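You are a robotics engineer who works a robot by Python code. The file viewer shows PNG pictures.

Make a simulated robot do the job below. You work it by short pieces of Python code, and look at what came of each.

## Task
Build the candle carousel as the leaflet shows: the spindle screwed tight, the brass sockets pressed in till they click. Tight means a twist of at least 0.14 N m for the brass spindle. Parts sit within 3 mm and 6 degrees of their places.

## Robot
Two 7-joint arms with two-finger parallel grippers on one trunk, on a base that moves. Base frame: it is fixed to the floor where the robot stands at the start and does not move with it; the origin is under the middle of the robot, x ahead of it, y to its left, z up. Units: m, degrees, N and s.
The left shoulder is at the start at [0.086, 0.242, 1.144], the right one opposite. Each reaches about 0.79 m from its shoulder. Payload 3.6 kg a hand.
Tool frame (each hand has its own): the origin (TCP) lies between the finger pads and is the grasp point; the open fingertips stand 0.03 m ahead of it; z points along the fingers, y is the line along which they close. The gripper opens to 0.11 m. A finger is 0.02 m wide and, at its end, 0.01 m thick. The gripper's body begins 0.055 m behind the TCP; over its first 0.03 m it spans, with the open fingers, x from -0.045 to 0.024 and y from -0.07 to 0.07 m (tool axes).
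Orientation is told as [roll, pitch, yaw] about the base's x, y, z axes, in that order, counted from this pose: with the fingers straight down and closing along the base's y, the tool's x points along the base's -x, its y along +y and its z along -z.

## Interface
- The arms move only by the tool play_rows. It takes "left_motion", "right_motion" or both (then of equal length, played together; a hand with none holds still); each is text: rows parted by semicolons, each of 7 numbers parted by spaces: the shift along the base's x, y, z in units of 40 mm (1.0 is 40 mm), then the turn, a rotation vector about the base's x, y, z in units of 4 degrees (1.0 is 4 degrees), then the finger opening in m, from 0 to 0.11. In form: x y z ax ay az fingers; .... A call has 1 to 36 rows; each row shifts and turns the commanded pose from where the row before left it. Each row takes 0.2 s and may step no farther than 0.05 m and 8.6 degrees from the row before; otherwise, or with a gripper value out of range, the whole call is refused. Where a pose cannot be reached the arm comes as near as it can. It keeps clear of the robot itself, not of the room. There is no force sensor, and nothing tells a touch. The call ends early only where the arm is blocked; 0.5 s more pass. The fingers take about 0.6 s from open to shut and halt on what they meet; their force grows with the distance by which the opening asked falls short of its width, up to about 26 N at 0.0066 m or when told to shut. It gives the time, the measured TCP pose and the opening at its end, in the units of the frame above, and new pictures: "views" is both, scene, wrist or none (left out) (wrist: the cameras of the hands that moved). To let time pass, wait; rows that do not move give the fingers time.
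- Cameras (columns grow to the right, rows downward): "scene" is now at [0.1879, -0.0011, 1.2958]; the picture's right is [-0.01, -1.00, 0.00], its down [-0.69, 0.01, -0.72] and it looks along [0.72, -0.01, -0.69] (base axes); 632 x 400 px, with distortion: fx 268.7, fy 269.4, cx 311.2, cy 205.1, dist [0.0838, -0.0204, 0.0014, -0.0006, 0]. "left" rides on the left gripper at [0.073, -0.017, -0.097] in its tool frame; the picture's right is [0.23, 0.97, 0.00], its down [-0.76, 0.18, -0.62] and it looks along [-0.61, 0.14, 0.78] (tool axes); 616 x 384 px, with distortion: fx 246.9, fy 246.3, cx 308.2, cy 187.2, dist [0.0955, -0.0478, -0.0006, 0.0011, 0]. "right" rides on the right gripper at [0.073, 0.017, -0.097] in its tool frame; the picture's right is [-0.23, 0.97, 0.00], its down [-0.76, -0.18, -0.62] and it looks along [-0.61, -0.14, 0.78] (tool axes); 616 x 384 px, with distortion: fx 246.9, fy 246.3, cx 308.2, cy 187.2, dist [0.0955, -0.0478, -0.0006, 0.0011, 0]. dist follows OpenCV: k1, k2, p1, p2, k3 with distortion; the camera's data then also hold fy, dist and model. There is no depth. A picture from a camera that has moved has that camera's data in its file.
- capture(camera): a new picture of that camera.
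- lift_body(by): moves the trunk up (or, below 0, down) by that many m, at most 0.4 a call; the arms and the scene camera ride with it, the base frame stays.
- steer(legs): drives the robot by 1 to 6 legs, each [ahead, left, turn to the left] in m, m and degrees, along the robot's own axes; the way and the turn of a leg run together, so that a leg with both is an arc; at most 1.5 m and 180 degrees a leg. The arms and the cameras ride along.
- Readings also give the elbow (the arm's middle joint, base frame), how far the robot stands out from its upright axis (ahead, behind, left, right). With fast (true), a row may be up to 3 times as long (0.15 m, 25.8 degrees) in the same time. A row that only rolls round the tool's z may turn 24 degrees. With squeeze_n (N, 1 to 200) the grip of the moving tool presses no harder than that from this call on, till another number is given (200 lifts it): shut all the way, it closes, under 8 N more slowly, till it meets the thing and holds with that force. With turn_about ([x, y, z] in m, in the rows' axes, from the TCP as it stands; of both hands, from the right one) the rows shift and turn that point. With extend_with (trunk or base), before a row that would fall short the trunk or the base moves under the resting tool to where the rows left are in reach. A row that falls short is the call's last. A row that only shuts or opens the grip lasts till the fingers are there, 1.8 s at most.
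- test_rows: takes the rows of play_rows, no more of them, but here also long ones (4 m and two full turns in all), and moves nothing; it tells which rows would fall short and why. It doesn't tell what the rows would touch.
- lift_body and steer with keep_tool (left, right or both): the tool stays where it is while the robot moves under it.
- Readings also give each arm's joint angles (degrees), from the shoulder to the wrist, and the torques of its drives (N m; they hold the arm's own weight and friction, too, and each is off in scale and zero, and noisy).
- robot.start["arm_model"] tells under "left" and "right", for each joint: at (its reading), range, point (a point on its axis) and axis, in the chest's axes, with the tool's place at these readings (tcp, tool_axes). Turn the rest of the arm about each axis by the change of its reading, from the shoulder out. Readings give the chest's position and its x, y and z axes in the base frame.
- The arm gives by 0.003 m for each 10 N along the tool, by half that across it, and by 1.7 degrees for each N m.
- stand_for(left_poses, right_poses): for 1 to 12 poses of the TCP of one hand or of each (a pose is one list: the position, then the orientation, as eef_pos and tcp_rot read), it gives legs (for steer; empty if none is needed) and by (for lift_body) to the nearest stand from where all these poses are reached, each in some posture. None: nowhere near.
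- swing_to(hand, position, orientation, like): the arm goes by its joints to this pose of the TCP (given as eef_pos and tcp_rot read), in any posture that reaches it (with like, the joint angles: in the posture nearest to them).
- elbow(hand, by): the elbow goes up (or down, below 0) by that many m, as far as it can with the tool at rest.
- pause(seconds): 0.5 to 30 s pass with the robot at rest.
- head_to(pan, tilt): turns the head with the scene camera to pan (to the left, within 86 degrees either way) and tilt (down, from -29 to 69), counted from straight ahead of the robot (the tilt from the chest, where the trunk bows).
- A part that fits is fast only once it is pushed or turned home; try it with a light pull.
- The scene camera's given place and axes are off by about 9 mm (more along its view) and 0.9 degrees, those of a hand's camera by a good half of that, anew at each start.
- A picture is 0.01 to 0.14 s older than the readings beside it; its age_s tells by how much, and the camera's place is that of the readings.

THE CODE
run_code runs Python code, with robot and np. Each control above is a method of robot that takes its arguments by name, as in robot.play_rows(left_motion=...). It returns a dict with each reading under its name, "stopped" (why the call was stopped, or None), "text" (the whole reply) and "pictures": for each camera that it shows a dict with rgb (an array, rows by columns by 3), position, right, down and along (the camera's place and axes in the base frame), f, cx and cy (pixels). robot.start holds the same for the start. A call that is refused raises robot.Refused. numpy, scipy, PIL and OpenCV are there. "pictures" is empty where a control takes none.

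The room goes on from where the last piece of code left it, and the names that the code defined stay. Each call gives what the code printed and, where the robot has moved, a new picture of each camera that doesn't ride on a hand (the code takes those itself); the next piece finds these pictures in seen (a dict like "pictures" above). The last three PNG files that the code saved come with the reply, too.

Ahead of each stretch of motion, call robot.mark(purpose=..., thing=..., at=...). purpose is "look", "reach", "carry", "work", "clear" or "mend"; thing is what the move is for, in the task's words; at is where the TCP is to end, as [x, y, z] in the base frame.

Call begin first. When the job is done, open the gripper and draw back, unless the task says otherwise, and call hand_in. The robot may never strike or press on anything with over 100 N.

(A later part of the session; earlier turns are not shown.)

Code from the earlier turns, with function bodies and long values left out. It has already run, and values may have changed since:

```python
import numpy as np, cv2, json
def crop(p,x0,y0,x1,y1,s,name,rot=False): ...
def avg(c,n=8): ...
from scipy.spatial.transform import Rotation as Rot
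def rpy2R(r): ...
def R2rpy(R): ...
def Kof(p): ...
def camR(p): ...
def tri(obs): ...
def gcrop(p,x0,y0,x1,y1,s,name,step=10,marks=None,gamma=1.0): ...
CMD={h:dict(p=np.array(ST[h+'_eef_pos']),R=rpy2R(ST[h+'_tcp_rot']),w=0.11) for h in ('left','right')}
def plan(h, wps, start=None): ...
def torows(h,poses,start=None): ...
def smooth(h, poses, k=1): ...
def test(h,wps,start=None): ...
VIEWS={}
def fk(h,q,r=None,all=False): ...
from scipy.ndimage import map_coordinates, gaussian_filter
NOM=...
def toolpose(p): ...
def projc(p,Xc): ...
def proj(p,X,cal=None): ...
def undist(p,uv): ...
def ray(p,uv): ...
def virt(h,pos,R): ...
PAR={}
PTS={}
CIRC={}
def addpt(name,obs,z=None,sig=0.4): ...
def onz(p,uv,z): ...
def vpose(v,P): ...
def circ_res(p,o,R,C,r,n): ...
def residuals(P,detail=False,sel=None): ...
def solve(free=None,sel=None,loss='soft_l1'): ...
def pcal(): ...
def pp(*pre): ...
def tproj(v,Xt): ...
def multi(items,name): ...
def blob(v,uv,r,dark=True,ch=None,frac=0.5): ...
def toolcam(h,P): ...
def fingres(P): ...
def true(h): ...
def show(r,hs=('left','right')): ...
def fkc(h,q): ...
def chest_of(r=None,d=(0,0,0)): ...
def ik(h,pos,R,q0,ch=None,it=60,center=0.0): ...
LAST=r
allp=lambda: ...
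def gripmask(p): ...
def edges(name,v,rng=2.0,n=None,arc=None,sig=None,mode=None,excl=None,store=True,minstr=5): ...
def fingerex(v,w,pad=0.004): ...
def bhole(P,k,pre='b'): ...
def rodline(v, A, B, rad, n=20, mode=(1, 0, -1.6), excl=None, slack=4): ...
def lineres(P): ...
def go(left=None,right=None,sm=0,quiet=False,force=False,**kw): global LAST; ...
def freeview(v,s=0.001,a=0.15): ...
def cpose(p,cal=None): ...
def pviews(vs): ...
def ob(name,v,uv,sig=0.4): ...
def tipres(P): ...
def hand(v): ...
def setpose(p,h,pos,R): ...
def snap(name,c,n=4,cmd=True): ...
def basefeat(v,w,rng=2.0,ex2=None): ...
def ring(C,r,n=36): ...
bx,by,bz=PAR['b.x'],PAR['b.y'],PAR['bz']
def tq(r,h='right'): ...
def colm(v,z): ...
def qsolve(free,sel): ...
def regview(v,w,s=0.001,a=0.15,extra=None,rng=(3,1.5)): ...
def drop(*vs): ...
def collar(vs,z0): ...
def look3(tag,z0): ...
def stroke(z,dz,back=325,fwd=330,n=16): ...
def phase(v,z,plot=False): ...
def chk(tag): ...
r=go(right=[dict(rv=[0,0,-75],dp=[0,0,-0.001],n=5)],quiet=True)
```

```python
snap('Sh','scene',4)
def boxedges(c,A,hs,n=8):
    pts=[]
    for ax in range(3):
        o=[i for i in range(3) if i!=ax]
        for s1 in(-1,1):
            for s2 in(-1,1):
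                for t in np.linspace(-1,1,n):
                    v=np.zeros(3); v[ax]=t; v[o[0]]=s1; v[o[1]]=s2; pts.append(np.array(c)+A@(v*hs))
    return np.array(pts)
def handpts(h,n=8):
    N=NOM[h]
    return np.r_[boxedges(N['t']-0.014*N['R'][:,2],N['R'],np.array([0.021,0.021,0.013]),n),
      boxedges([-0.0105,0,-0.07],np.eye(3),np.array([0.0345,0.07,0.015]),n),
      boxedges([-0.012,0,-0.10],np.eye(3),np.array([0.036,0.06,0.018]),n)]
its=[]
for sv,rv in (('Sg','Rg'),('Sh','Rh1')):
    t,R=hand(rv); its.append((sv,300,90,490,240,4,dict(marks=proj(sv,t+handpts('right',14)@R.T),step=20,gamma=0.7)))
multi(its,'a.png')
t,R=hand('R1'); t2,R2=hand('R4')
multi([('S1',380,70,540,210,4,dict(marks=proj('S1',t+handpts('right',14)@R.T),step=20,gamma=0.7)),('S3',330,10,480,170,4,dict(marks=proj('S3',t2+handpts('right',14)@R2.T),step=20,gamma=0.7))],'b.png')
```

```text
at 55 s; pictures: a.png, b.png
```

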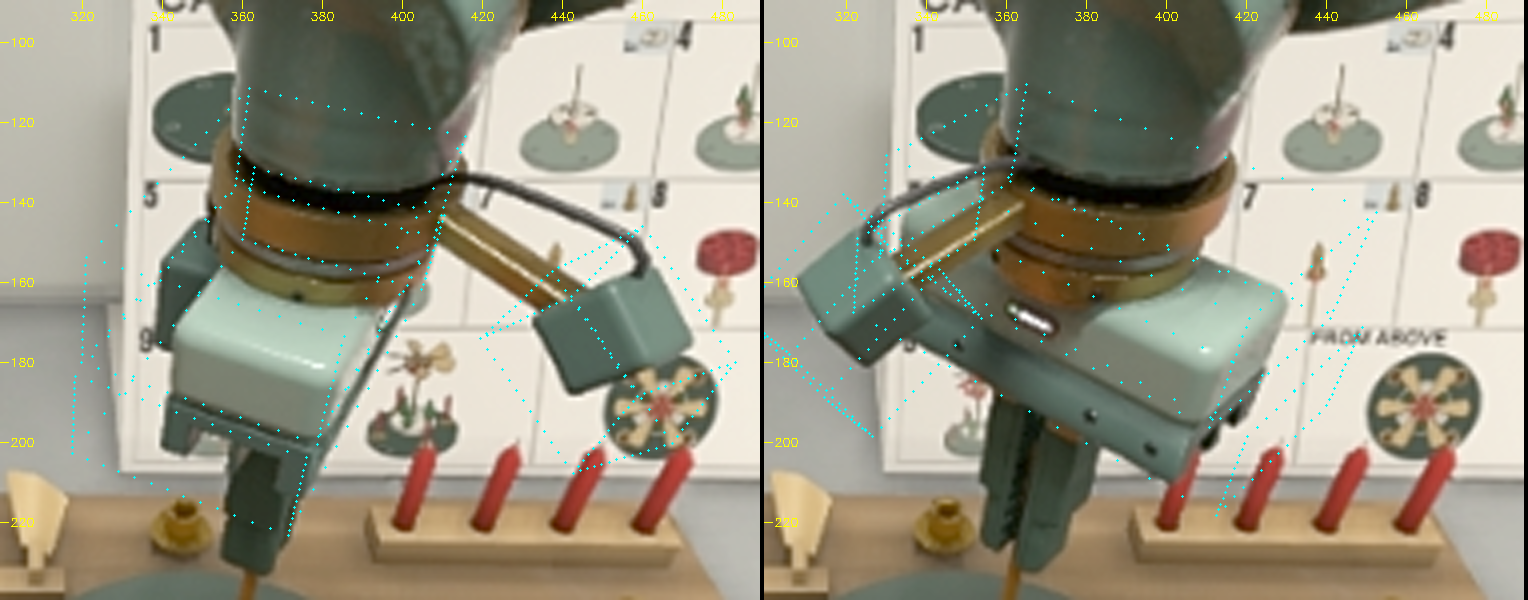

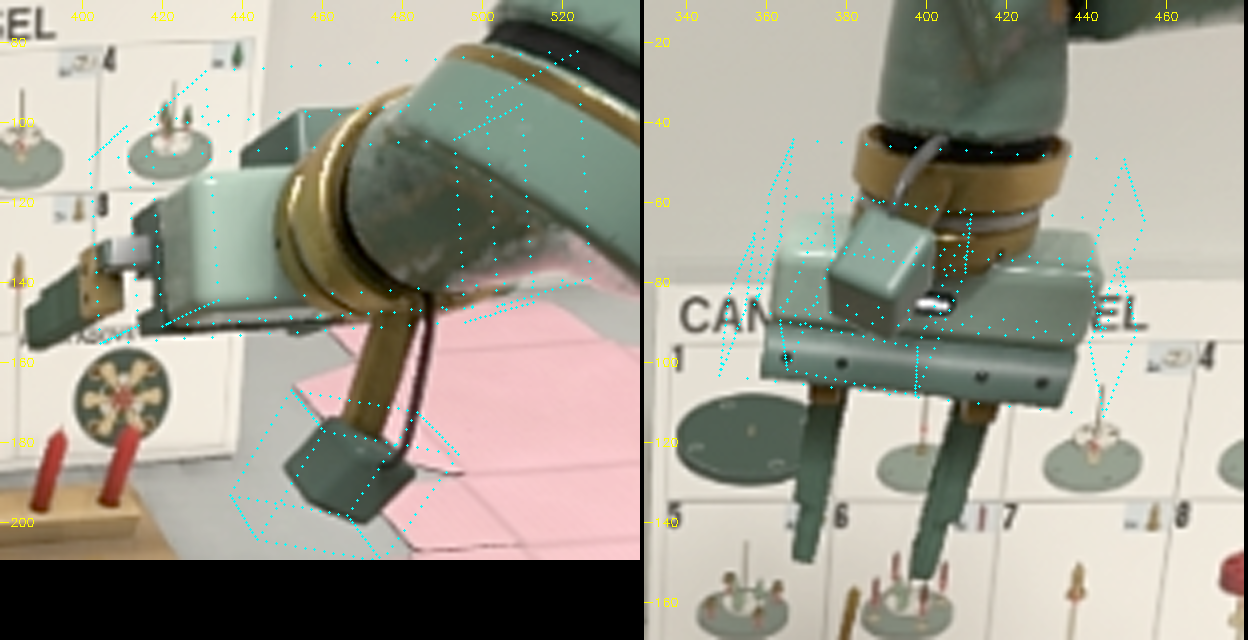

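```python
def tilt(phi,th,top=True):
    return rpy2R([0,th,phi]) if top else rpy2R([0,-th,phi-180])
def handpts(h,n=6,w=0.03):
    N=NOM[h]; I=np.eye(3); th=np.linspace(0,2*np.pi,16,endpoint=False)
    P=[boxedges(N['t']-0.015*N['R'][:,2],N['R'],np.array([0.014,0.014,0.014]),n),
      boxedges([0,0,-0.078],I,np.array([0.024,0.058,0.023]),n+4),
      boxedges([-0.033,0,-0.085],I,np.array([0.012,0.025,0.028]),n)]
    for s in(-1,1):
        P.append(boxedges([0,s*(w/2+0.005),0.02],I,np.array([0.01,0.005,0.01]),3)); P.append(boxedges([0,s*(w/2+0.0075),-0.022],I,np.array([0.011,0.0075,0.033]),n))
    for z in(-0.11,-0.13,-0.15,-0.18): P.append(np.c_[0.038*np.cos(th),0.038*np.sin(th),np.full(16,z)])
    return np.concatenate(P)
qr=np.array(LAST['right_joint angles']); print(qr)
for top in (True,False):
  for phi in range(150,345,15):
    R=tilt(phi,45,top); out=[]
    for C in ([bx,by,0.842],[bx,by,1.06],[PAR['discc.x'],PAR['discc.y'],0.835]):
        pos=np.array(C)-0.024*R[:,2]; q0=qr.copy(); q0[6]=((-127-R2rpy(R)[2] if False else -127-(phi if top else phi-180))+180)%360-180
        q,e=ik('right',pos,R,q0,center=3); out.append(str(q.round().astype(int).tolist())+('' if e<1e-3 else ' X'))
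    print(top,phi,*out)
```

```text
[ 132.7   22.1 -119.6  104.6  -86.6   81.4  -89.7]
True 150 [116, -5, -134, 112, -144, 101, 128] [146, 6, -117, 118, -121, 106, 104] [122, 32, -147, 138, -164, 98, 129] X
True 165 [117, -2, -136, 120, -155, 96, 126] [146, 13, -116, 126, -128, 99, 99] [123, 42, -147, 143, -164, 93, 117] X
True 180 [121, 0, -143, 126, -164, 87, 127] X [144, 21, -115, 133, -134, 92, 92] [119, 65, -147, 144, -164, 83, 91] X
True 195 [126, -2, -147, 131, -164, 75, 134] X [139, 32, -112, 137, -139, 85, 79] [75, 85, -102, 141, -164, 58, 65] X
True 210 [123, 13, -147, 134, -164, 70, 117] X [133, 42, -107, 139, -138, 76, 62] [83, 89, -110, 134, -164, 34, 50] X
True 225 [76, 50, -96, 130, -164, 63, 44] X [126, 51, -102, 137, -128, 65, 42] [88, 91, -112, 127, -126, 21, 5]
True 240 [80, 53, -97, 125, -152, 44, 26] [121, 55, -98, 132, -112, 56, 16] [89, 89, -110, 119, -78, 27, -54]
True 255 [89, 53, -106, 119, -119, 31, -5] [117, 57, -95, 125, -92, 55, -15] [88, 85, -107, 110, -63, 42, -85]
True 270 [87, 51, -102, 110, -88, 38, -49] [113, 54, -93, 116, -77, 61, -44] [87, 79, -104, 102, -62, 59, -104]
True 285 [86, 47, -98, 100, -75, 53, -79] [112, 50, -92, 106, -69, 73, -69] [87, 73, -102, 93, -67, 75, -120]
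True 300 [87, 41, -98, 90, -73, 69, -101] [112, 44, -94, 96, -66, 86, -91] [88, 66, -102, 85, -73, 90, -136]
True 315 [89, 34, -100, 80, -74, 84, -120] [113, 37, -96, 86, -67, 101, -113] [90, 59, -104, 78, -80, 103, -151]
True 330 [91, 26, -102, 69, -78, 99, -139] [114, 29, -99, 76, -73, 117, -134] [93, 52, -109, 73, -87, 113, -167]
False 150 [118, -8, -136, 112, -140, 96, -49] [146, 6, -118, 118, -120, 105, -76] [122, 32, -147, 138, -164, 98, -51] X
False 165 [120, -5, -139, 120, -152, 92, -50] [147, 12, -117, 126, -127, 97, -80] [123, 42, -147, 143, -164, 93, -63] X
False 180 [122, -1, -143, 126, -164, 86, -52] X [145, 21, -116, 133, -133, 91, -87] [119, 65, -147, 144, -164, 83, -89] X
False 195 [127, -2, -147, 131, -164, 74, -46] X [141, 31, -113, 137, -138, 84, -100] [75, 85, -103, 141, -164, 58, -115] X
False 210 [123, 13, -147, 134, -164, 70, -63] X [135, 42, -110, 139, -137, 74, -116] [83, 89, -110, 134, -164, 34, -130] X
False 225 [80, 49, -100, 130, -164, 62, -133] X [131, 50, -108, 137, -127, 61, -136] [85, 91, -109, 127, -127, 21, -172] X
False 240 [30, 38, -37, 125, -157, 78, 158] [71, 42, -39, 132, -139, 103, 170] [88, 89, -110, 119, -78, 27, 126]
False 255 [65, 53, -77, 119, -124, 48, 161] [117, 57, -95, 125, -92, 55, 165] [88, 85, -107, 110, -63, 42, 95]
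False 270 [88, 51, -103, 110, -87, 37, 131] [116, 54, -95, 116, -76, 60, 135] [87, 79, -104, 102, -62, 58, 76]
False 285 [87, 47, -99, 100, -75, 52, 101] [113, 50, -94, 106, -68, 72, 110] [88, 73, -103, 93, -66, 74, 59]
False 300 [88, 41, -99, 90, -72, 68, 79] [113, 44, -95, 96, -65, 86, 88] [90, 66, -104, 85, -72, 89, 44]
False 315 [90, 34, -101, 80, -72, 83, 59] [114, 37, -98, 86, -66, 100, 67] [92, 59, -107, 78, -79, 102, 28]
False 330 [92, 25, -105, 69, -75, 98, 40] [116, 29, -103, 76, -70, 115, 45] [95, 52, -111, 73, -85, 112, 13]
at 55 s; pictures: none, as the robot has not moved
```

```python
def piv(C,R,off,**kw):
    off=np.array([0,0,off]) if np.isscalar(off) else np.array(off); return dict(p=np.array(C,float)-R@off,R=R,**kw)
def roddist(h,wps,z0=0.85,z1=1.033,xy=None):
    out=[]
    for q in plan(h,wps):
        X=q['p']+handpts(h,6,q['w'])@q['R'].T; d=np.hypot(np.hypot(X[:,0]-(xy or (PAR['b.x'],))[0],X[:,1]-(xy or (0,PAR['b.y']))[1]),np.maximum(0,np.maximum(X[:,2]-z1,z0-X[:,2]))); out.append(round(d.min()*1000))
    return out
bx,by,bz=PAR['b.x'],PAR['b.y'],PAR['bz']
PHI=318.6
wp=[dict(w=0.03,n=1,wj=True),piv([bx,by,0.975],tilt(PHI+2,22),0.024,w=0.045),piv([bx,by,0.93],tilt(PHI,45),0.024),piv([bx,by,0.865],tilt(PHI,45),0.024,v=0.03),piv([bx,by,0.8445],tilt(PHI,45),0.024,v=0.011)]
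print(roddist('right',wp)); test('right',wp+[piv([bx,by,0.8445],tilt(PHI-k,45),0.024) for k in (20,40,60,75)])
robot.mark(purpose='reach',thing='brass spindle',at=list(wp[-1]['p']))
r=go(right=wp)
p=snap('Ri','right',4); snap('Si','scene',4); snap('Li','left',4,cmd=False)
multi([('Ri',200,60,430,260,4,dict(marks=colm('Ri',bz+0.018),gamma=0.7,step=20)),('Si',320,230,420,310,7,dict(gamma=0.7))],'a.png')
```

```text
[15, 17, 20, 23, 20, 22, 22, 23, 23, 19, 19, 19, 19]
25 rows: every row is in reach
t 58.6 stopped None chest [0.1207, 0.0294, 1.1457]
  right [ 0.538  -0.0237  0.8637] [ -0.19  45.14 -41.89] w 0.0447 err mm [-1.34 -0.58  2.2 ] deg [-0.01  0.19 -0.36] | reading-cam [ 0.5  0.7 -0.5] 
     q [97.8, 30.5, -113.0, 78.5, -61.6, 81.3, -126.9] tau [17.62, -0.1, 6.52, 0.36, 0.39, 0.27, 0.06] ["right joints allow a turn about the tool's z of: [310.0, -50.0]"]
at 59 s; pictures: scene, a.png
```

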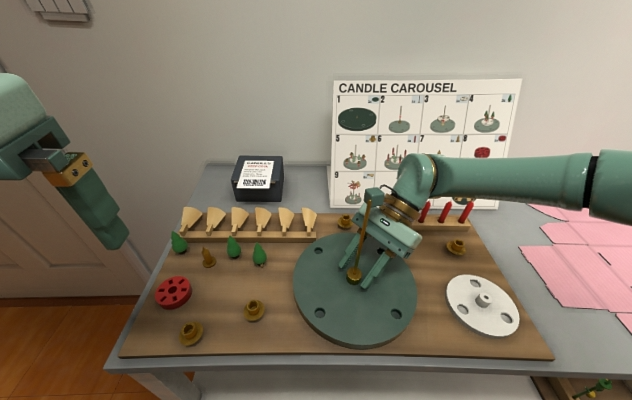

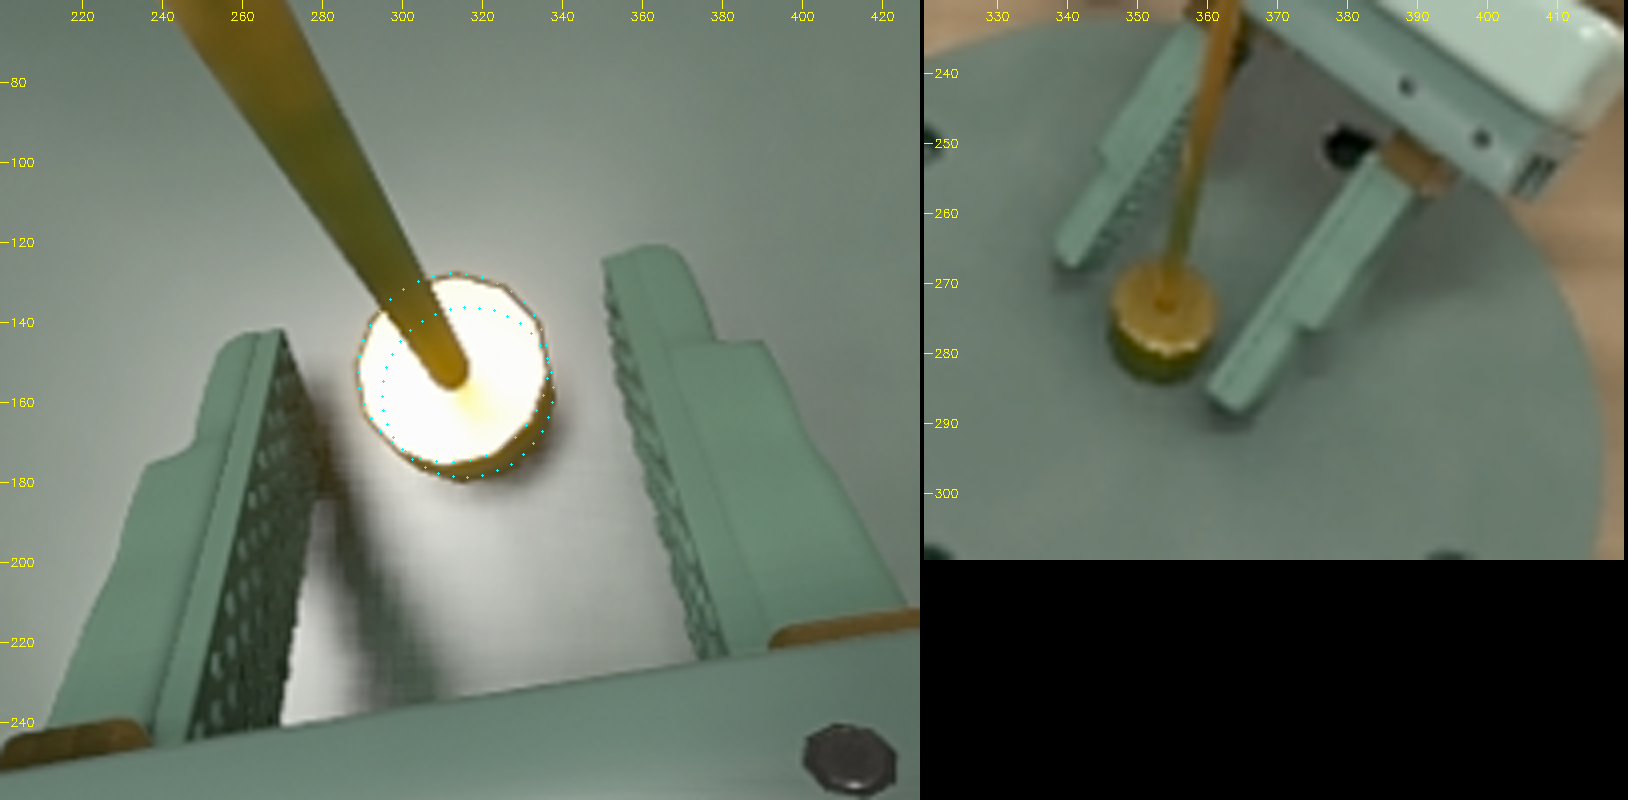

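```python
robot.mark(purpose='work',thing='brass spindle',at=list(piv([bx,by,0.843],tilt(PHI-20,45),0.024)['p']))
r=go(right=[piv([bx,by,0.8435],tilt(PHI,45),0.024,n=1,w=0.032),dict(w=0.0,n=1),dict(n=1)],squeeze_n=12)
snap('Rj0','right',3)
def baseang(v,w):
    # base pose from one fixed camera, registered on the things that stand still
    snap(v,'scene',4); freeview(v,0.001,0.15)
    for g in (2.5,1.5):
        edges('hub',v,rng=g,arc=(95,180),mode=(-.5,1,0)); edges('disc',v,rng=g,arc=(95,180),mode=(-.3,-.3,-.5))
        qsolve(lambda k:k.startswith(v+'.v'),lambda n,vv:vv==v)
    drop(v); p=VIEWS[v]; out=[]
    for nm in ('hFL','hNL','hNR'):
        C=PTS[nm](PAR); uv=blob(v,proj(v,C)[0],8,ch=[0,1,0]); X=onz(v,uv,bz); out.append(((X-C)[:2]*1000).round(1).tolist())
    return out
print(baseang('Sj0',0))
r=go(right=[piv([bx,by,0.8425],tilt(PHI-10,45),0.024,n=3)])
snap('Rj1','right',3); print(baseang('Sj1',0))
multi([('Rj0',250,100,390,220,5,dict(gamma=0.8,step=20)),('Rj1',250,100,390,220,5,dict(gamma=0.8,step=20))],'a.png')
```

```text
t 60.2 stopped None chest [0.1202, 0.0293, 1.1458]
  right [ 0.539  -0.0229  0.864 ] [ -0.38  45.3  -41.75] w 0.0271 err mm [-0.37  0.21  3.49] deg [ 0.    0.4  -0.08] | reading-cam [-0.8 -0.3 -0.9] 
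     q [97.6, 30.3, -112.9, 78.1, -61.7, 81.6, -127.2] tau [17.65, 0.29, 5.92, -0.11, 0.21, -0.12, 0.03] ["right joints allow a turn about the tool's z of: [310.0, -50.0]"]
[[0.9, 0.0], [0.9, -0.3], [0.3, -0.6]]
t 61.1 stopped None chest [0.1203, 0.0291, 1.1458]
  right [ 0.536  -0.0249  0.8634] [ -0.    45.46 -50.96] w 0.0271 err mm [-1.21  0.27  3.96] deg [0.36 0.29 0.44] | reading-cam [ 0.9  1.1 -0.7] 
     q [96.9, 35.4, -111.4, 84.7, -60.2, 71.8, -115.8] tau [16.59, 0.1, 5.96, -0.45, 0.21, 0.19, 0.16] ["right joints allow a turn about the tool's z of: [310.0, -60.0]"]
[[0.9, -0.0], [0.8, -0.2], [0.3, -0.6]]
at 61 s; pictures: scene, a.png
```

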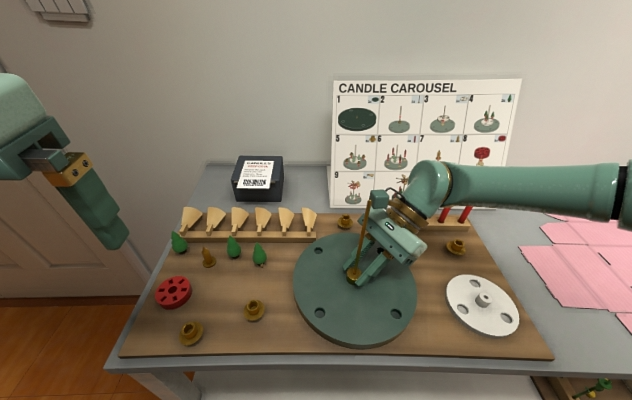

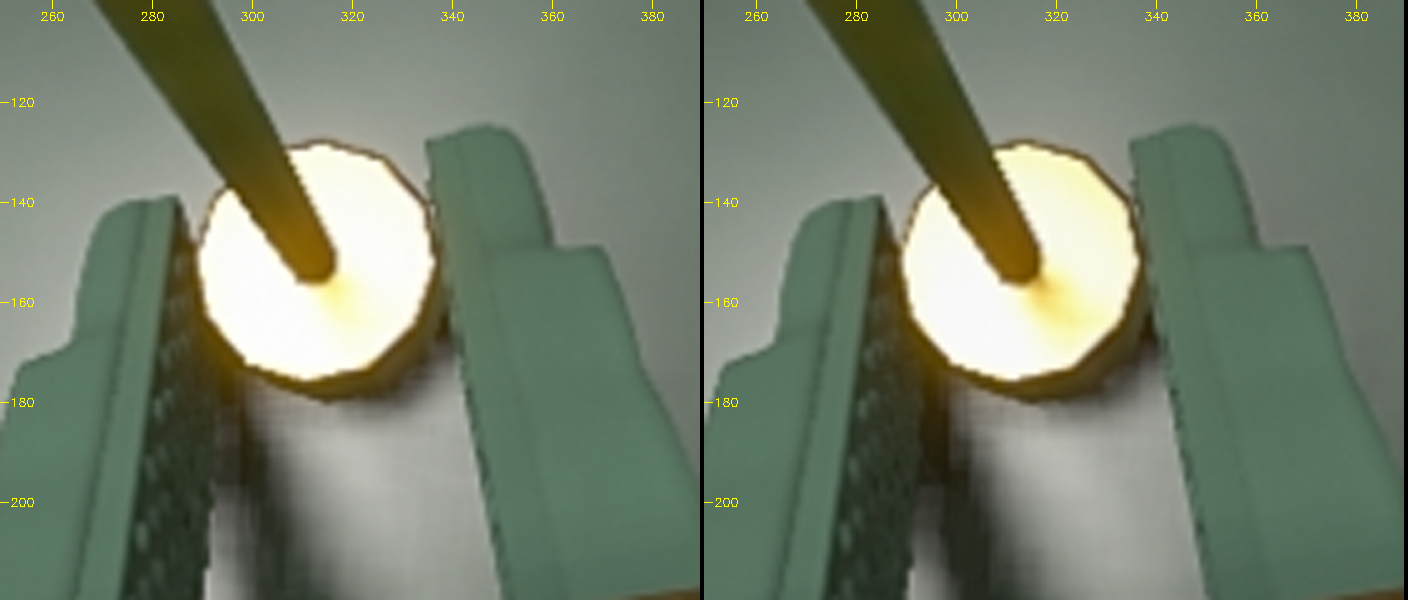

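```python
r=go(right=[piv([bx,by,0.8425],tilt(PHI-20,45),0.024,n=3)])
snap('Rj2','right',3); print(baseang('Sj2',0))
multi([('Rj1',250,100,390,220,5,dict(gamma=0.8,step=20)),('Rj2',250,100,390,220,5,dict(gamma=0.8,step=20))],'a.png')
```

```text
t 62.1 stopped None chest [0.1203, 0.0293, 1.1458]
  right [ 0.5338 -0.0276  0.8617] [  0.09  45.4  -61.05] w 0.0277 err mm [-0.91 -0.78  2.22] deg [0.38 0.13 0.29] | reading-cam [0.9 1.4 0.2] 
     q [96.5, 40.2, -110.8, 91.8, -59.9, 60.8, -102.8] tau [16.59, 0.85, 6.59, 0.55, 0.16, -0.12, 0.08] ["right joints allow a turn about the tool's z of: [300.0, -70.0]"]
[[0.8, 0.1], [0.8, -0.1], [0.4, -0.6]]
at 62 s; pictures: scene, a.png
```

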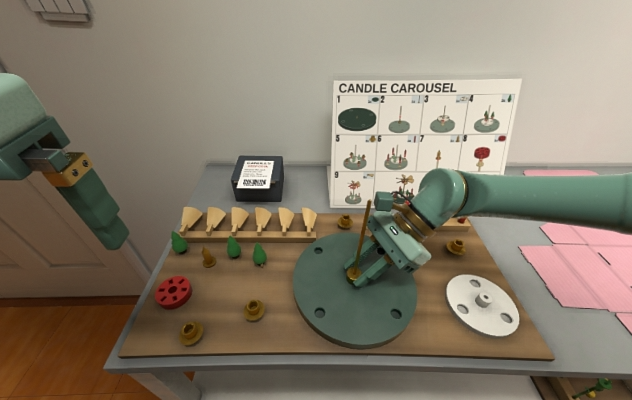

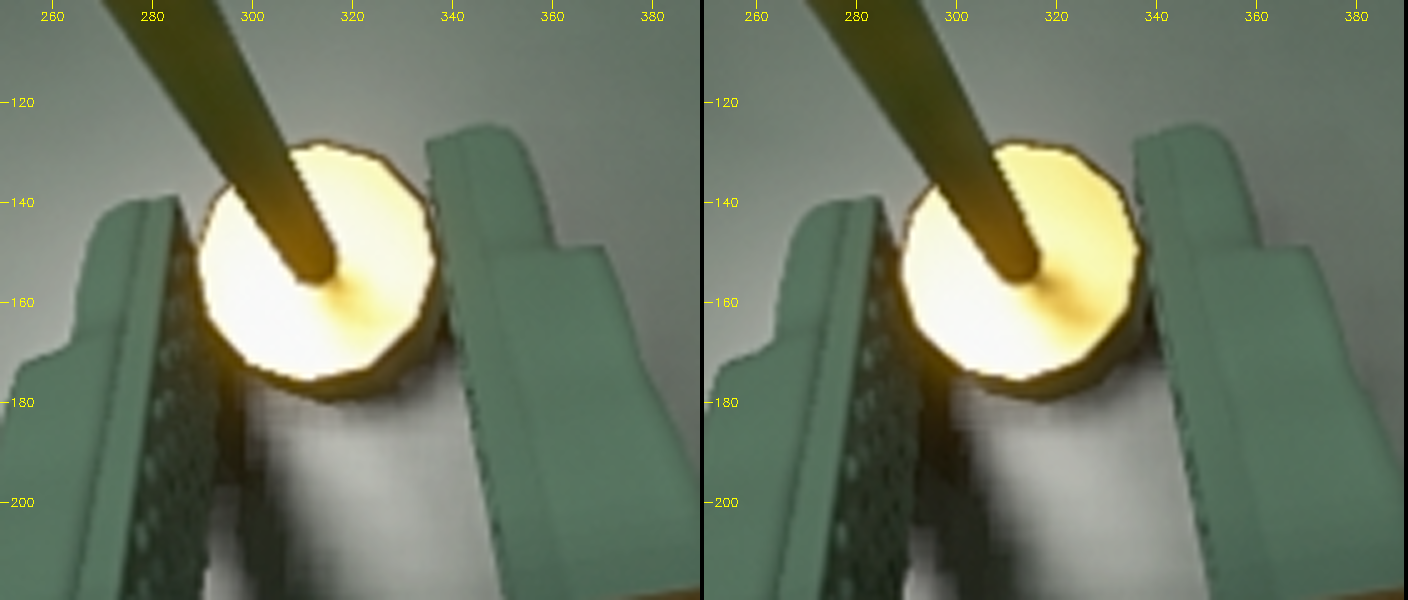

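```python
def phase2(v,z):
    p=VIEWS[v]
    if '_f' not in p: p['_f']=p['rgb'].astype(np.float32)
    C=np.array([bx,by,z]); o,_=cpose(p); a0=np.arctan2(o[1]-C[1],o[0]-C[0])
    th=a0+np.radians(np.arange(-140,141,2.)); rs=np.arange(0.011,0.0155,0.00005); out=[]
    for t in th:
        xy=proj(p,C+rs[:,None]*np.array([np.cos(t),np.sin(t),0]))
        f=map_coordinates(p['_f'][...,1],[xy[:,1],xy[:,0]],order=1); hi=f[:8].mean(); lo=f.min(); i=np.argmax(f<(hi+lo)/2); out.append(rs[i])
    out=np.array(out); A=np.c_[np.ones(len(th)),np.cos(th),np.sin(th),np.cos(2*th),np.sin(2*th),np.cos(12*th),np.sin(12*th)]
    c=np.linalg.lstsq(A,out,rcond=None)[0]; return round(c[0]*1000,2),round(np.hypot(*c[-2:])*1000,3),round(np.degrees(np.arctan2(c[-1],c[-2]))/12%30,1)
for v in ('Ri','Rj0','Rj1','Rj2'):
    regview(v,VIEWS[v]['w'],0.001,0.4,rng=(4,2,1.5)); t,R=hand(v); c=VIEWS[v]['cmd']
    print(v,((t-c[0])*1000).round(2),np.degrees(Rot.from_matrix(R@c[1].T).as_rotvec()).round(2),{k[0]:x for k,x in residuals(PAR,True,lambda n,vv:vv==v).items()}); drop(v)
    print('   phase',phase2(v,bz+0.018))
gcrop(VIEWS['Rj2'],0,0,616,300,2,'a.png',50,marks=proj('Rj2',np.r_[ring([bx,by,bz],PAR['b.R'],120),allp()]))
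```

```text
Ri [-0.24  0.7   1.55] [-0.11  0.18 -0.37] {'base': (28, 0.45, 0.36), 'hFL': (64, -0.34, 0.58), 'hNL': (45, -0.2, 0.45), 'hNR': (45, 0.32, 0.61)}
   phase (np.float64(13.15), np.float64(0.135), np.float64(5.3))
Rj0 [-0.48  0.7   1.68] [-0.16  0.28 -0.24] {'base': (27, 0.35, 0.34), 'hFL': (57, -0.15, 0.6), 'hNL': (51, -0.16, 0.58), 'hNR': (43, 0.18, 0.64)}
   phase (np.float64(13.15), np.float64(0.149), np.float64(5.7))
Rj1 [0.55 0.03 2.64] [0.54 0.57 0.48] {'base': (25, 0.58, 0.34), 'hFL': (52, -0.2, 0.56), 'hNL': (28, -0.1, 0.54), 'hNR': (42, 0.91, 0.47)}
   phase (np.float64(13.19), np.float64(0.17), np.float64(25.8))
Rj2 [1.7  1.27 1.83] [-0.04  0.82  0.82] {'base': (24, 0.08, 0.33), 'hFL': (65, -0.41, 0.59), 'hNL': (13, 0.17, 0.49), 'hNR': (21, 0.2, 0.43)}
   phase (np.float64(13.14), np.float64(0.105), np.float64(24.5))
at 62 s; pictures: a.png
```

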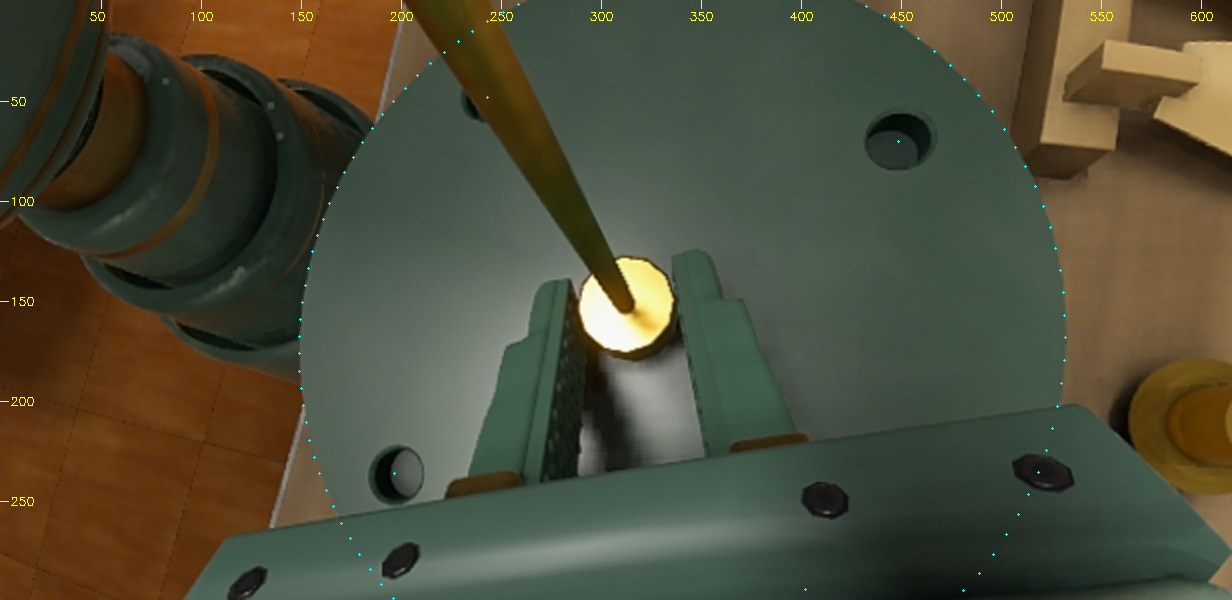

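```python
pp('d','s','t','cap','hub')
D=np.array([PAR['discc.x'],PAR['discc.y']])
for k in('dh1','dh2','dh3'):
    v=PTS[k](PAR)[:2]-D; print(k,np.linalg.norm(v),np.degrees(np.arctan2(v[1],v[0])))
mk=lambda v:proj(v,np.r_[ring([*D,PAR['discc.z']],0.0095,24),ring([*D,PAR['dz']],0.0095,24),ring([*D,PAR['dz']],PAR['d.R'],60),ring([*D,0.8113],PAR['d.R'],60)])
multi([('S2',440,270,525,345,9,dict(marks=mk('S2'))),('R0',212,100,288,170,9,dict(marks=mk('R0')))],'a.png')
multi([('R7',420,110,480,180,8,dict(gamma=0.7)),('S2',245,235,275,272,14,dict(gamma=0.7)),('L0',245,155,300,200,10,dict(gamma=0.7))],'b.png')
```

```text
scene.0=0.0025(0.8), scene.1=0.0094(1.2), scene.2=0.0064(1.1), scene.3=0.0100(1.4), scene.4=-0.0004(1.4), scene.5=-0.0172(1.1), hubc.x=0.4666(0.7), hubc.y=0.3127(0.7), hubc.z=0.8295(1.6), discc.x=0.5175(0.7), discc.y=-0.2381(0.7), discc.z=0.8391(1.8), dh1.x=0.4997(0.8), dh1.y=-0.2025(0.8), dz=0.8205(1.5), dh2.x=0.5559(0.8), dh2.y=-0.2405(0.8), dh3.x=0.4946(0.9), dh3.y=-0.2699(0.9), sA.x=0.4009(0.7), sA.y=0.2489(0.8), sz=0.8389(1.5), sB.x=0.4481(0.7), sB.y=0.1599(0.6), sC.x=0.6791(0.8), sC.y=0.0065(0.5), sD.x=0.6364(0.9), sD.y=-0.2276(0.8), t1tip.x=0.5601(2.0), t1tip.y=0.3448(1.6), tz=0.8762(2.0), t2tip.x=0.5621(1.4), t2tip.y=0.2335(1.2), t3tip.x=0.5525(1.3), t3tip.y=0.1778(1.0), captip.x=0.5404(1.6), captip.y=0.2806(1.7), captip.z=0.8617(2.5), hub8.x=0.8563(8.9), hub8.y=-0.3055(3.0), hub8.z=0.9236(3.8), d2.x=0.8612(4.1), d2.y=-0.1007(1.2), d2.z=0.9772(2.0), d5.x=0.8056(3.4), d5.y=-0.0059(1.9), d5.z=0.9038(2.4), sptip.x=0.6747(0.7), sptip.y=-0.0443(0.5), sptip.z=1.0105(1.3), scr.x=0.0226(0.5), scr.z=-0.0640(1.3), scr.y1=0.0253(0.2), scr.y2=0.0460(0.4), d.R=0.0562(0.2), hub.R=0.0276(0.2), hub.r=0.0060(1000.0), s.r=0.0065(1000.0)
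dh1 0.039779517429255395 116.58825003757035
dh2 0.03848377205512443 -3.630881054664649
dh3 0.0391551392963115 -125.7815561976521
at 62 s; pictures: a.png, b.png
```

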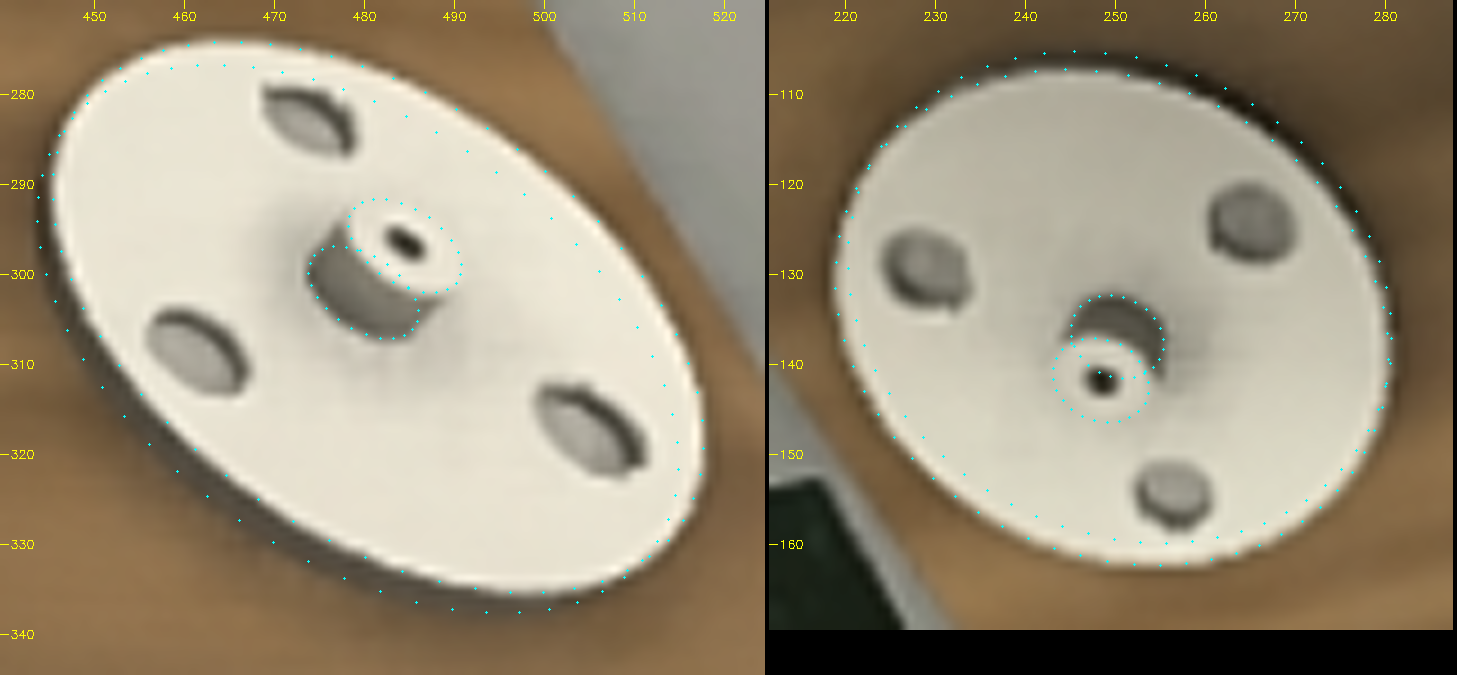

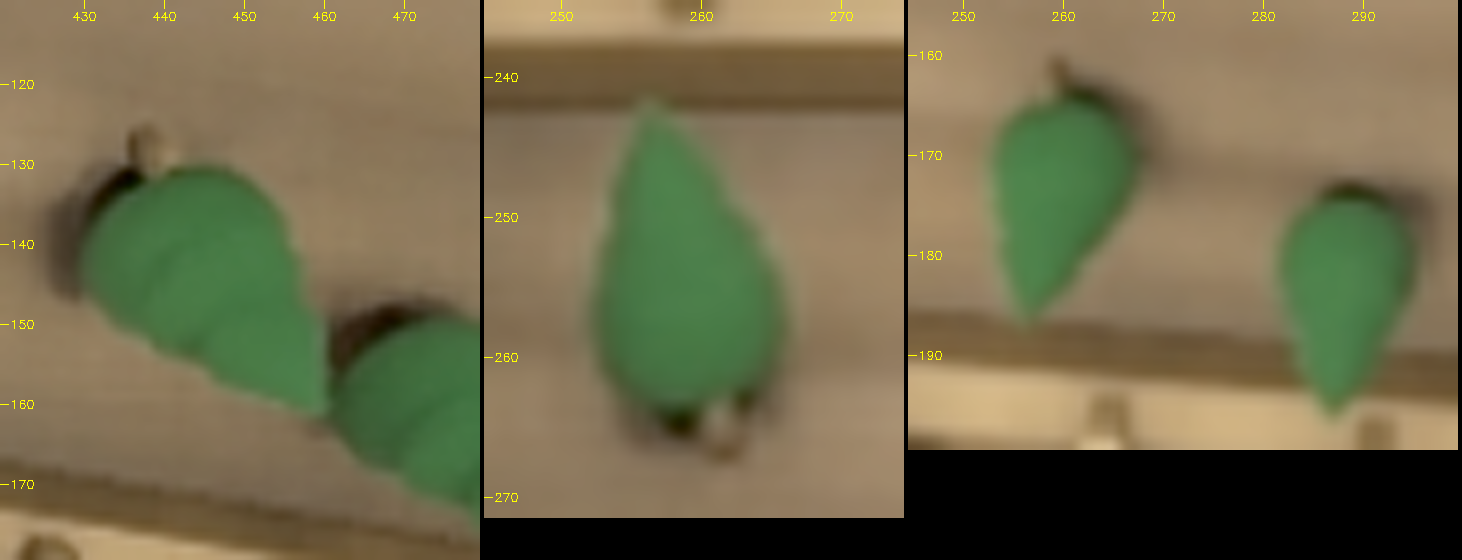

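```python
Rn=CMD['right']['R']; DPHI=285
robot.mark(purpose='clear',thing='brass spindle',at=list(CMD['right']['p']-0.04*Rn[:,2]))
r=go(right=[dict(w=0.042,n=1),dict(dp=-0.04*Rn[:,2],n=2)],quiet=True,squeeze_n=200)
robot.mark(purpose='reach',thing='white disc',at=list(piv([*D,0.834],tilt(DPHI,45),0.024)['p']))
r=go(right=[piv([D[0]+0.005,D[1]+0.04,0.885],tilt(DPHI+2,45),0.024),piv([*D,0.858],tilt(DPHI,45),0.024,w=0.036,n=3)],sm=1)
p=snap('Rk','right',6); snap('Sk','scene',6)
gcrop(p,150,0,480,260,4,'a.png',20,marks=mk('Rk'))
```

```text
t 65.5 stopped None chest [0.1196, 0.027, 1.1469]
  right [ 0.521  -0.2557  0.878 ] [  0.14  45.1  -74.77] w 0.0358 err mm [-0.87 -1.22  3.02] deg [ 0.12 -0.07  0.12] | reading-cam [ 0.7  2.  -1. ] 
     q [101.2, 73.9, -115.3, 95.7, -62.8, 74.3, -119.8] tau [11.08, -0.59, 6.49, 0.56, 0.48, 0.32, -0.05] ["right joints allow a turn about the tool's z of: [300.0, -50.0]"]
at 65 s; pictures: scene, a.png
```

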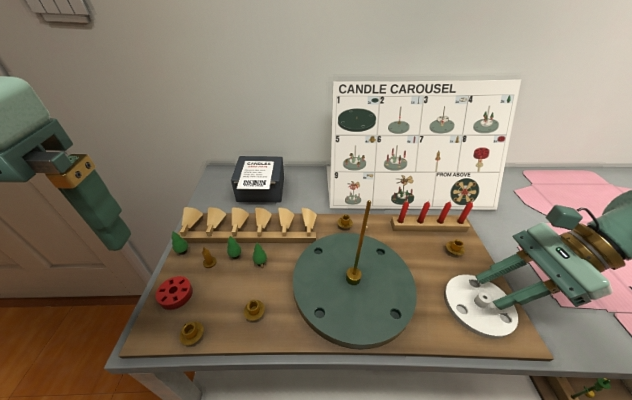

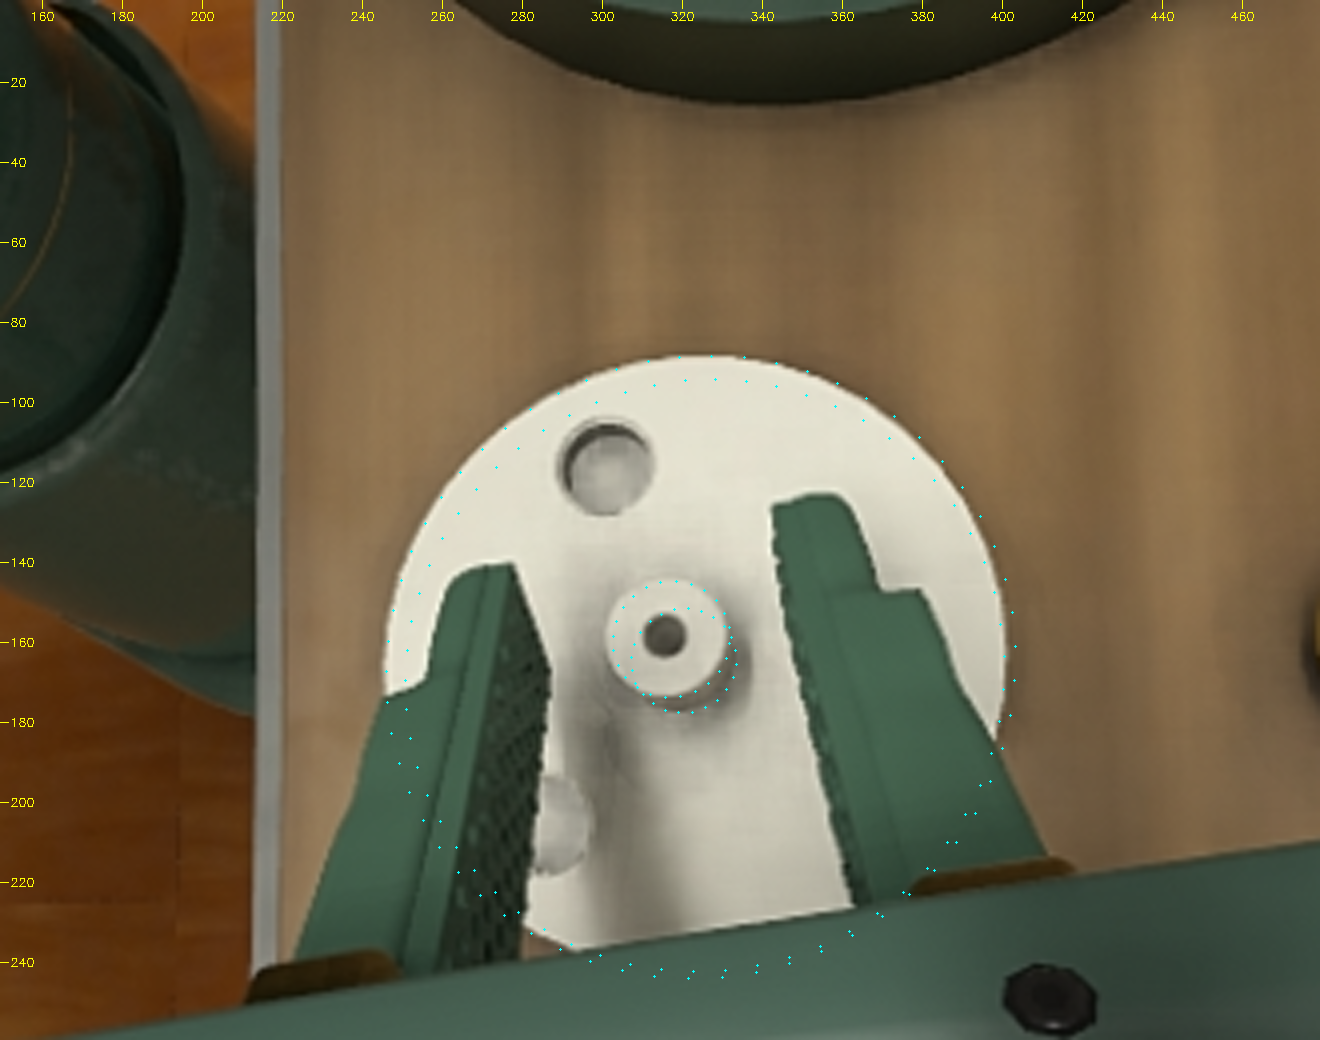

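```python
PAR.update({'d.r':0.0036,'d.hr':0.009,'d.hR':0.0391,'d.a':np.radians(-4.3)})
def dhole(P,k): 
    a=P['d.a']+np.radians(120*k); return np.array([P['discc.x']+P['d.hR']*np.cos(a),P['discc.y']+P['d.hR']*np.sin(a),P['dz']])
for k,nm in enumerate(('dh2','dh1','dh3')):
    PTS[nm]=lambda P,k=k:dhole(P,k); PAR.pop(nm+'.x');PAR.pop(nm+'.y'); CIRC[nm]=lambda P,k=k:(dhole(P,k),P['d.hr'])
CIRC['dcen']=lambda P:([P['discc.x'],P['discc.y'],P['discc.z']],P['d.r'])
freeview('Rk',0.001,0.2); ex=fingerex('Rk',0.036)
ob('discc','S2',(484.4,296.6)); ob('dh1','S2',(461.5,308.6)); ob('dh2','S2',(473.8,283.0)); ob('dh3','S2',(505.2,317.4))
for it in range(2):
    m=np.r_[edges('disc','Rk',rng=3,excl=ex,mode=(-.3,-.3,-.5)),edges('dh1','Rk',rng=1.5,mode=(.33,.33,.33),arc=(0,70)),edges('dcen','Rk',rng=2,mode=(.33,.33,.33))]
    solve()
pp('d.','dz','disc','bz','b.'); pviews(['Rk']); t,R=hand('Rk'); print(t,R2rpy(R),CMD['right']['p'])
print({k[0]:x for k,x in residuals(PAR,True,lambda n,vv:vv=='Rk').items()})
```

```text
cost 356.9 n 2042
cost 356.9 n 2044
bz=0.8294(1.1), discc.x=0.5169(0.6), discc.y=-0.2379(0.6), discc.z=0.8397(1.2), dz=0.8205(1.1), b.x=0.5263(0.5), b.y=-0.0118(0.4), b.R=0.1155(0.2), b.hR=0.0921(0.2), b.hr=0.0088(0.0), b.a=0.1194(1.3), d.R=0.0563(0.2), d.r=0.0036(0.1), d.hr=0.0094(0.2), d.hR=0.0390(0.2), d.a=-0.0716(3.9)
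Rk [ 0.6 -0.4  1.6] [-0.01 -0.03  0.02]
[ 0.5225 -0.2549  0.8766] [  0.0306  44.9826 -74.9618] [ 0.5219 -0.2545  0.875 ]
{'disc': (33, -0.01, 0.13), 'dh1': (19, -0.02, 0.3), 'dcen': (22, 0.0, 0.08)}
at 65 s; pictures: none, as the robot has not moved
```

```python
def anchor(v,rot=False):
    h=VIEWS[v]['cam']; t,R=hand(v); c=VIEWS[v]['cmd']; d=t-c[0]; CMD[h]['p']=CMD[h]['p']+d; print('anchor',h,(d*1000).round(2),np.degrees(Rot.from_matrix(R@c[1].T).as_rotvec()).round(2))
    VIEWS[v]['cmd']=(t,c[1])
anchor('Rk')
D=np.array([PAR['discc.x'],PAR['discc.y']]); bx,by,bz=PAR['b.x'],PAR['b.y'],PAR['bz']
r=go(right=[piv([*D,0.8345],tilt(DPHI,45),0.024,w=0.028,n=3),dict(w=0.0,n=1),dict(n=1)])
snap('Rl','right',4)
robot.mark(purpose='carry',thing='white disc',at=list(piv([bx,by,0.871],tilt(DPHI+11,45),0.024)['p']))
wp=[dict(dp=[0,0,0.02],n=2),piv([D[0],D[1]+0.02,0.93],tilt(DPHI+2,45),0.024),piv([bx-0.003,by-0.11,1.05],tilt(DPHI+7,45),0.024),piv([bx,by-0.04,1.072],tilt(DPHI+10,45),0.024),piv([bx,by,1.066],tilt(DPHI+11,45),0.024,n=3)]
test('right',wp+[piv([bx,by,0.871],tilt(DPHI+11,45),0.024)])
r=go(right=wp,sm=1)
snap('Rm','right',6); snap('Sm','scene',6); snap('Lm','left',6,cmd=False)
multi([('Rl',220,60,440,250,4,dict(step=20)),('Rm',150,0,480,250,3,dict(step=20,marks=proj('Rm',ring([bx,by,bz],PAR['b.R'],90))))],'a.png')
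multi([('Sm',310,150,440,290,6,dict(step=20)),('Lm',0,80,200,300,4,dict(step=20))],'b.png')
```

```text
anchor right [ 0.6  -0.42  1.59] [-0.01 -0.03  0.02]
t 67.1 stopped None chest [0.1197, 0.0271, 1.1469]
  right [ 0.5197 -0.254   0.8523] [ -0.02  45.17 -74.98] w 0.0179 err mm [-1.68  0.34  0.88] deg [0.16 0.06 0.03] | reading-cam [ 0.3  1.3 -0.1] 
     q [97.3, 72.2, -115.4, 93.8, -60.9, 71.3, -121.8] tau [11.91, 0.84, 6.63, 0.65, 0.53, 0.31, -0.05] ["right joints allow a turn about the tool's z of: [300.0, -50.0]"]
22 rows: every row is in reach
t 70.9 stopped None chest [0.1196, 0.0272, 1.1471]
  right [ 0.5327 -0.0258  1.083 ] [ -0.08  45.08 -63.86] w 0.0179 err mm [-1.1   1.3   0.06] deg [0.05 0.09 0.19] | reading-cam [1.2 0.2 0.3] 
     q [119.2, 44.5, -102.4, 98.6, -58.7, 78.5, -88.2] tau [15.72, -0.71, 7.63, -1.0, 0.49, -0.12, -0.01] ["right joints allow a turn about the tool's z of: [290.0, -90.0]"]
at 71 s; pictures: scene, a.png, b.png
```

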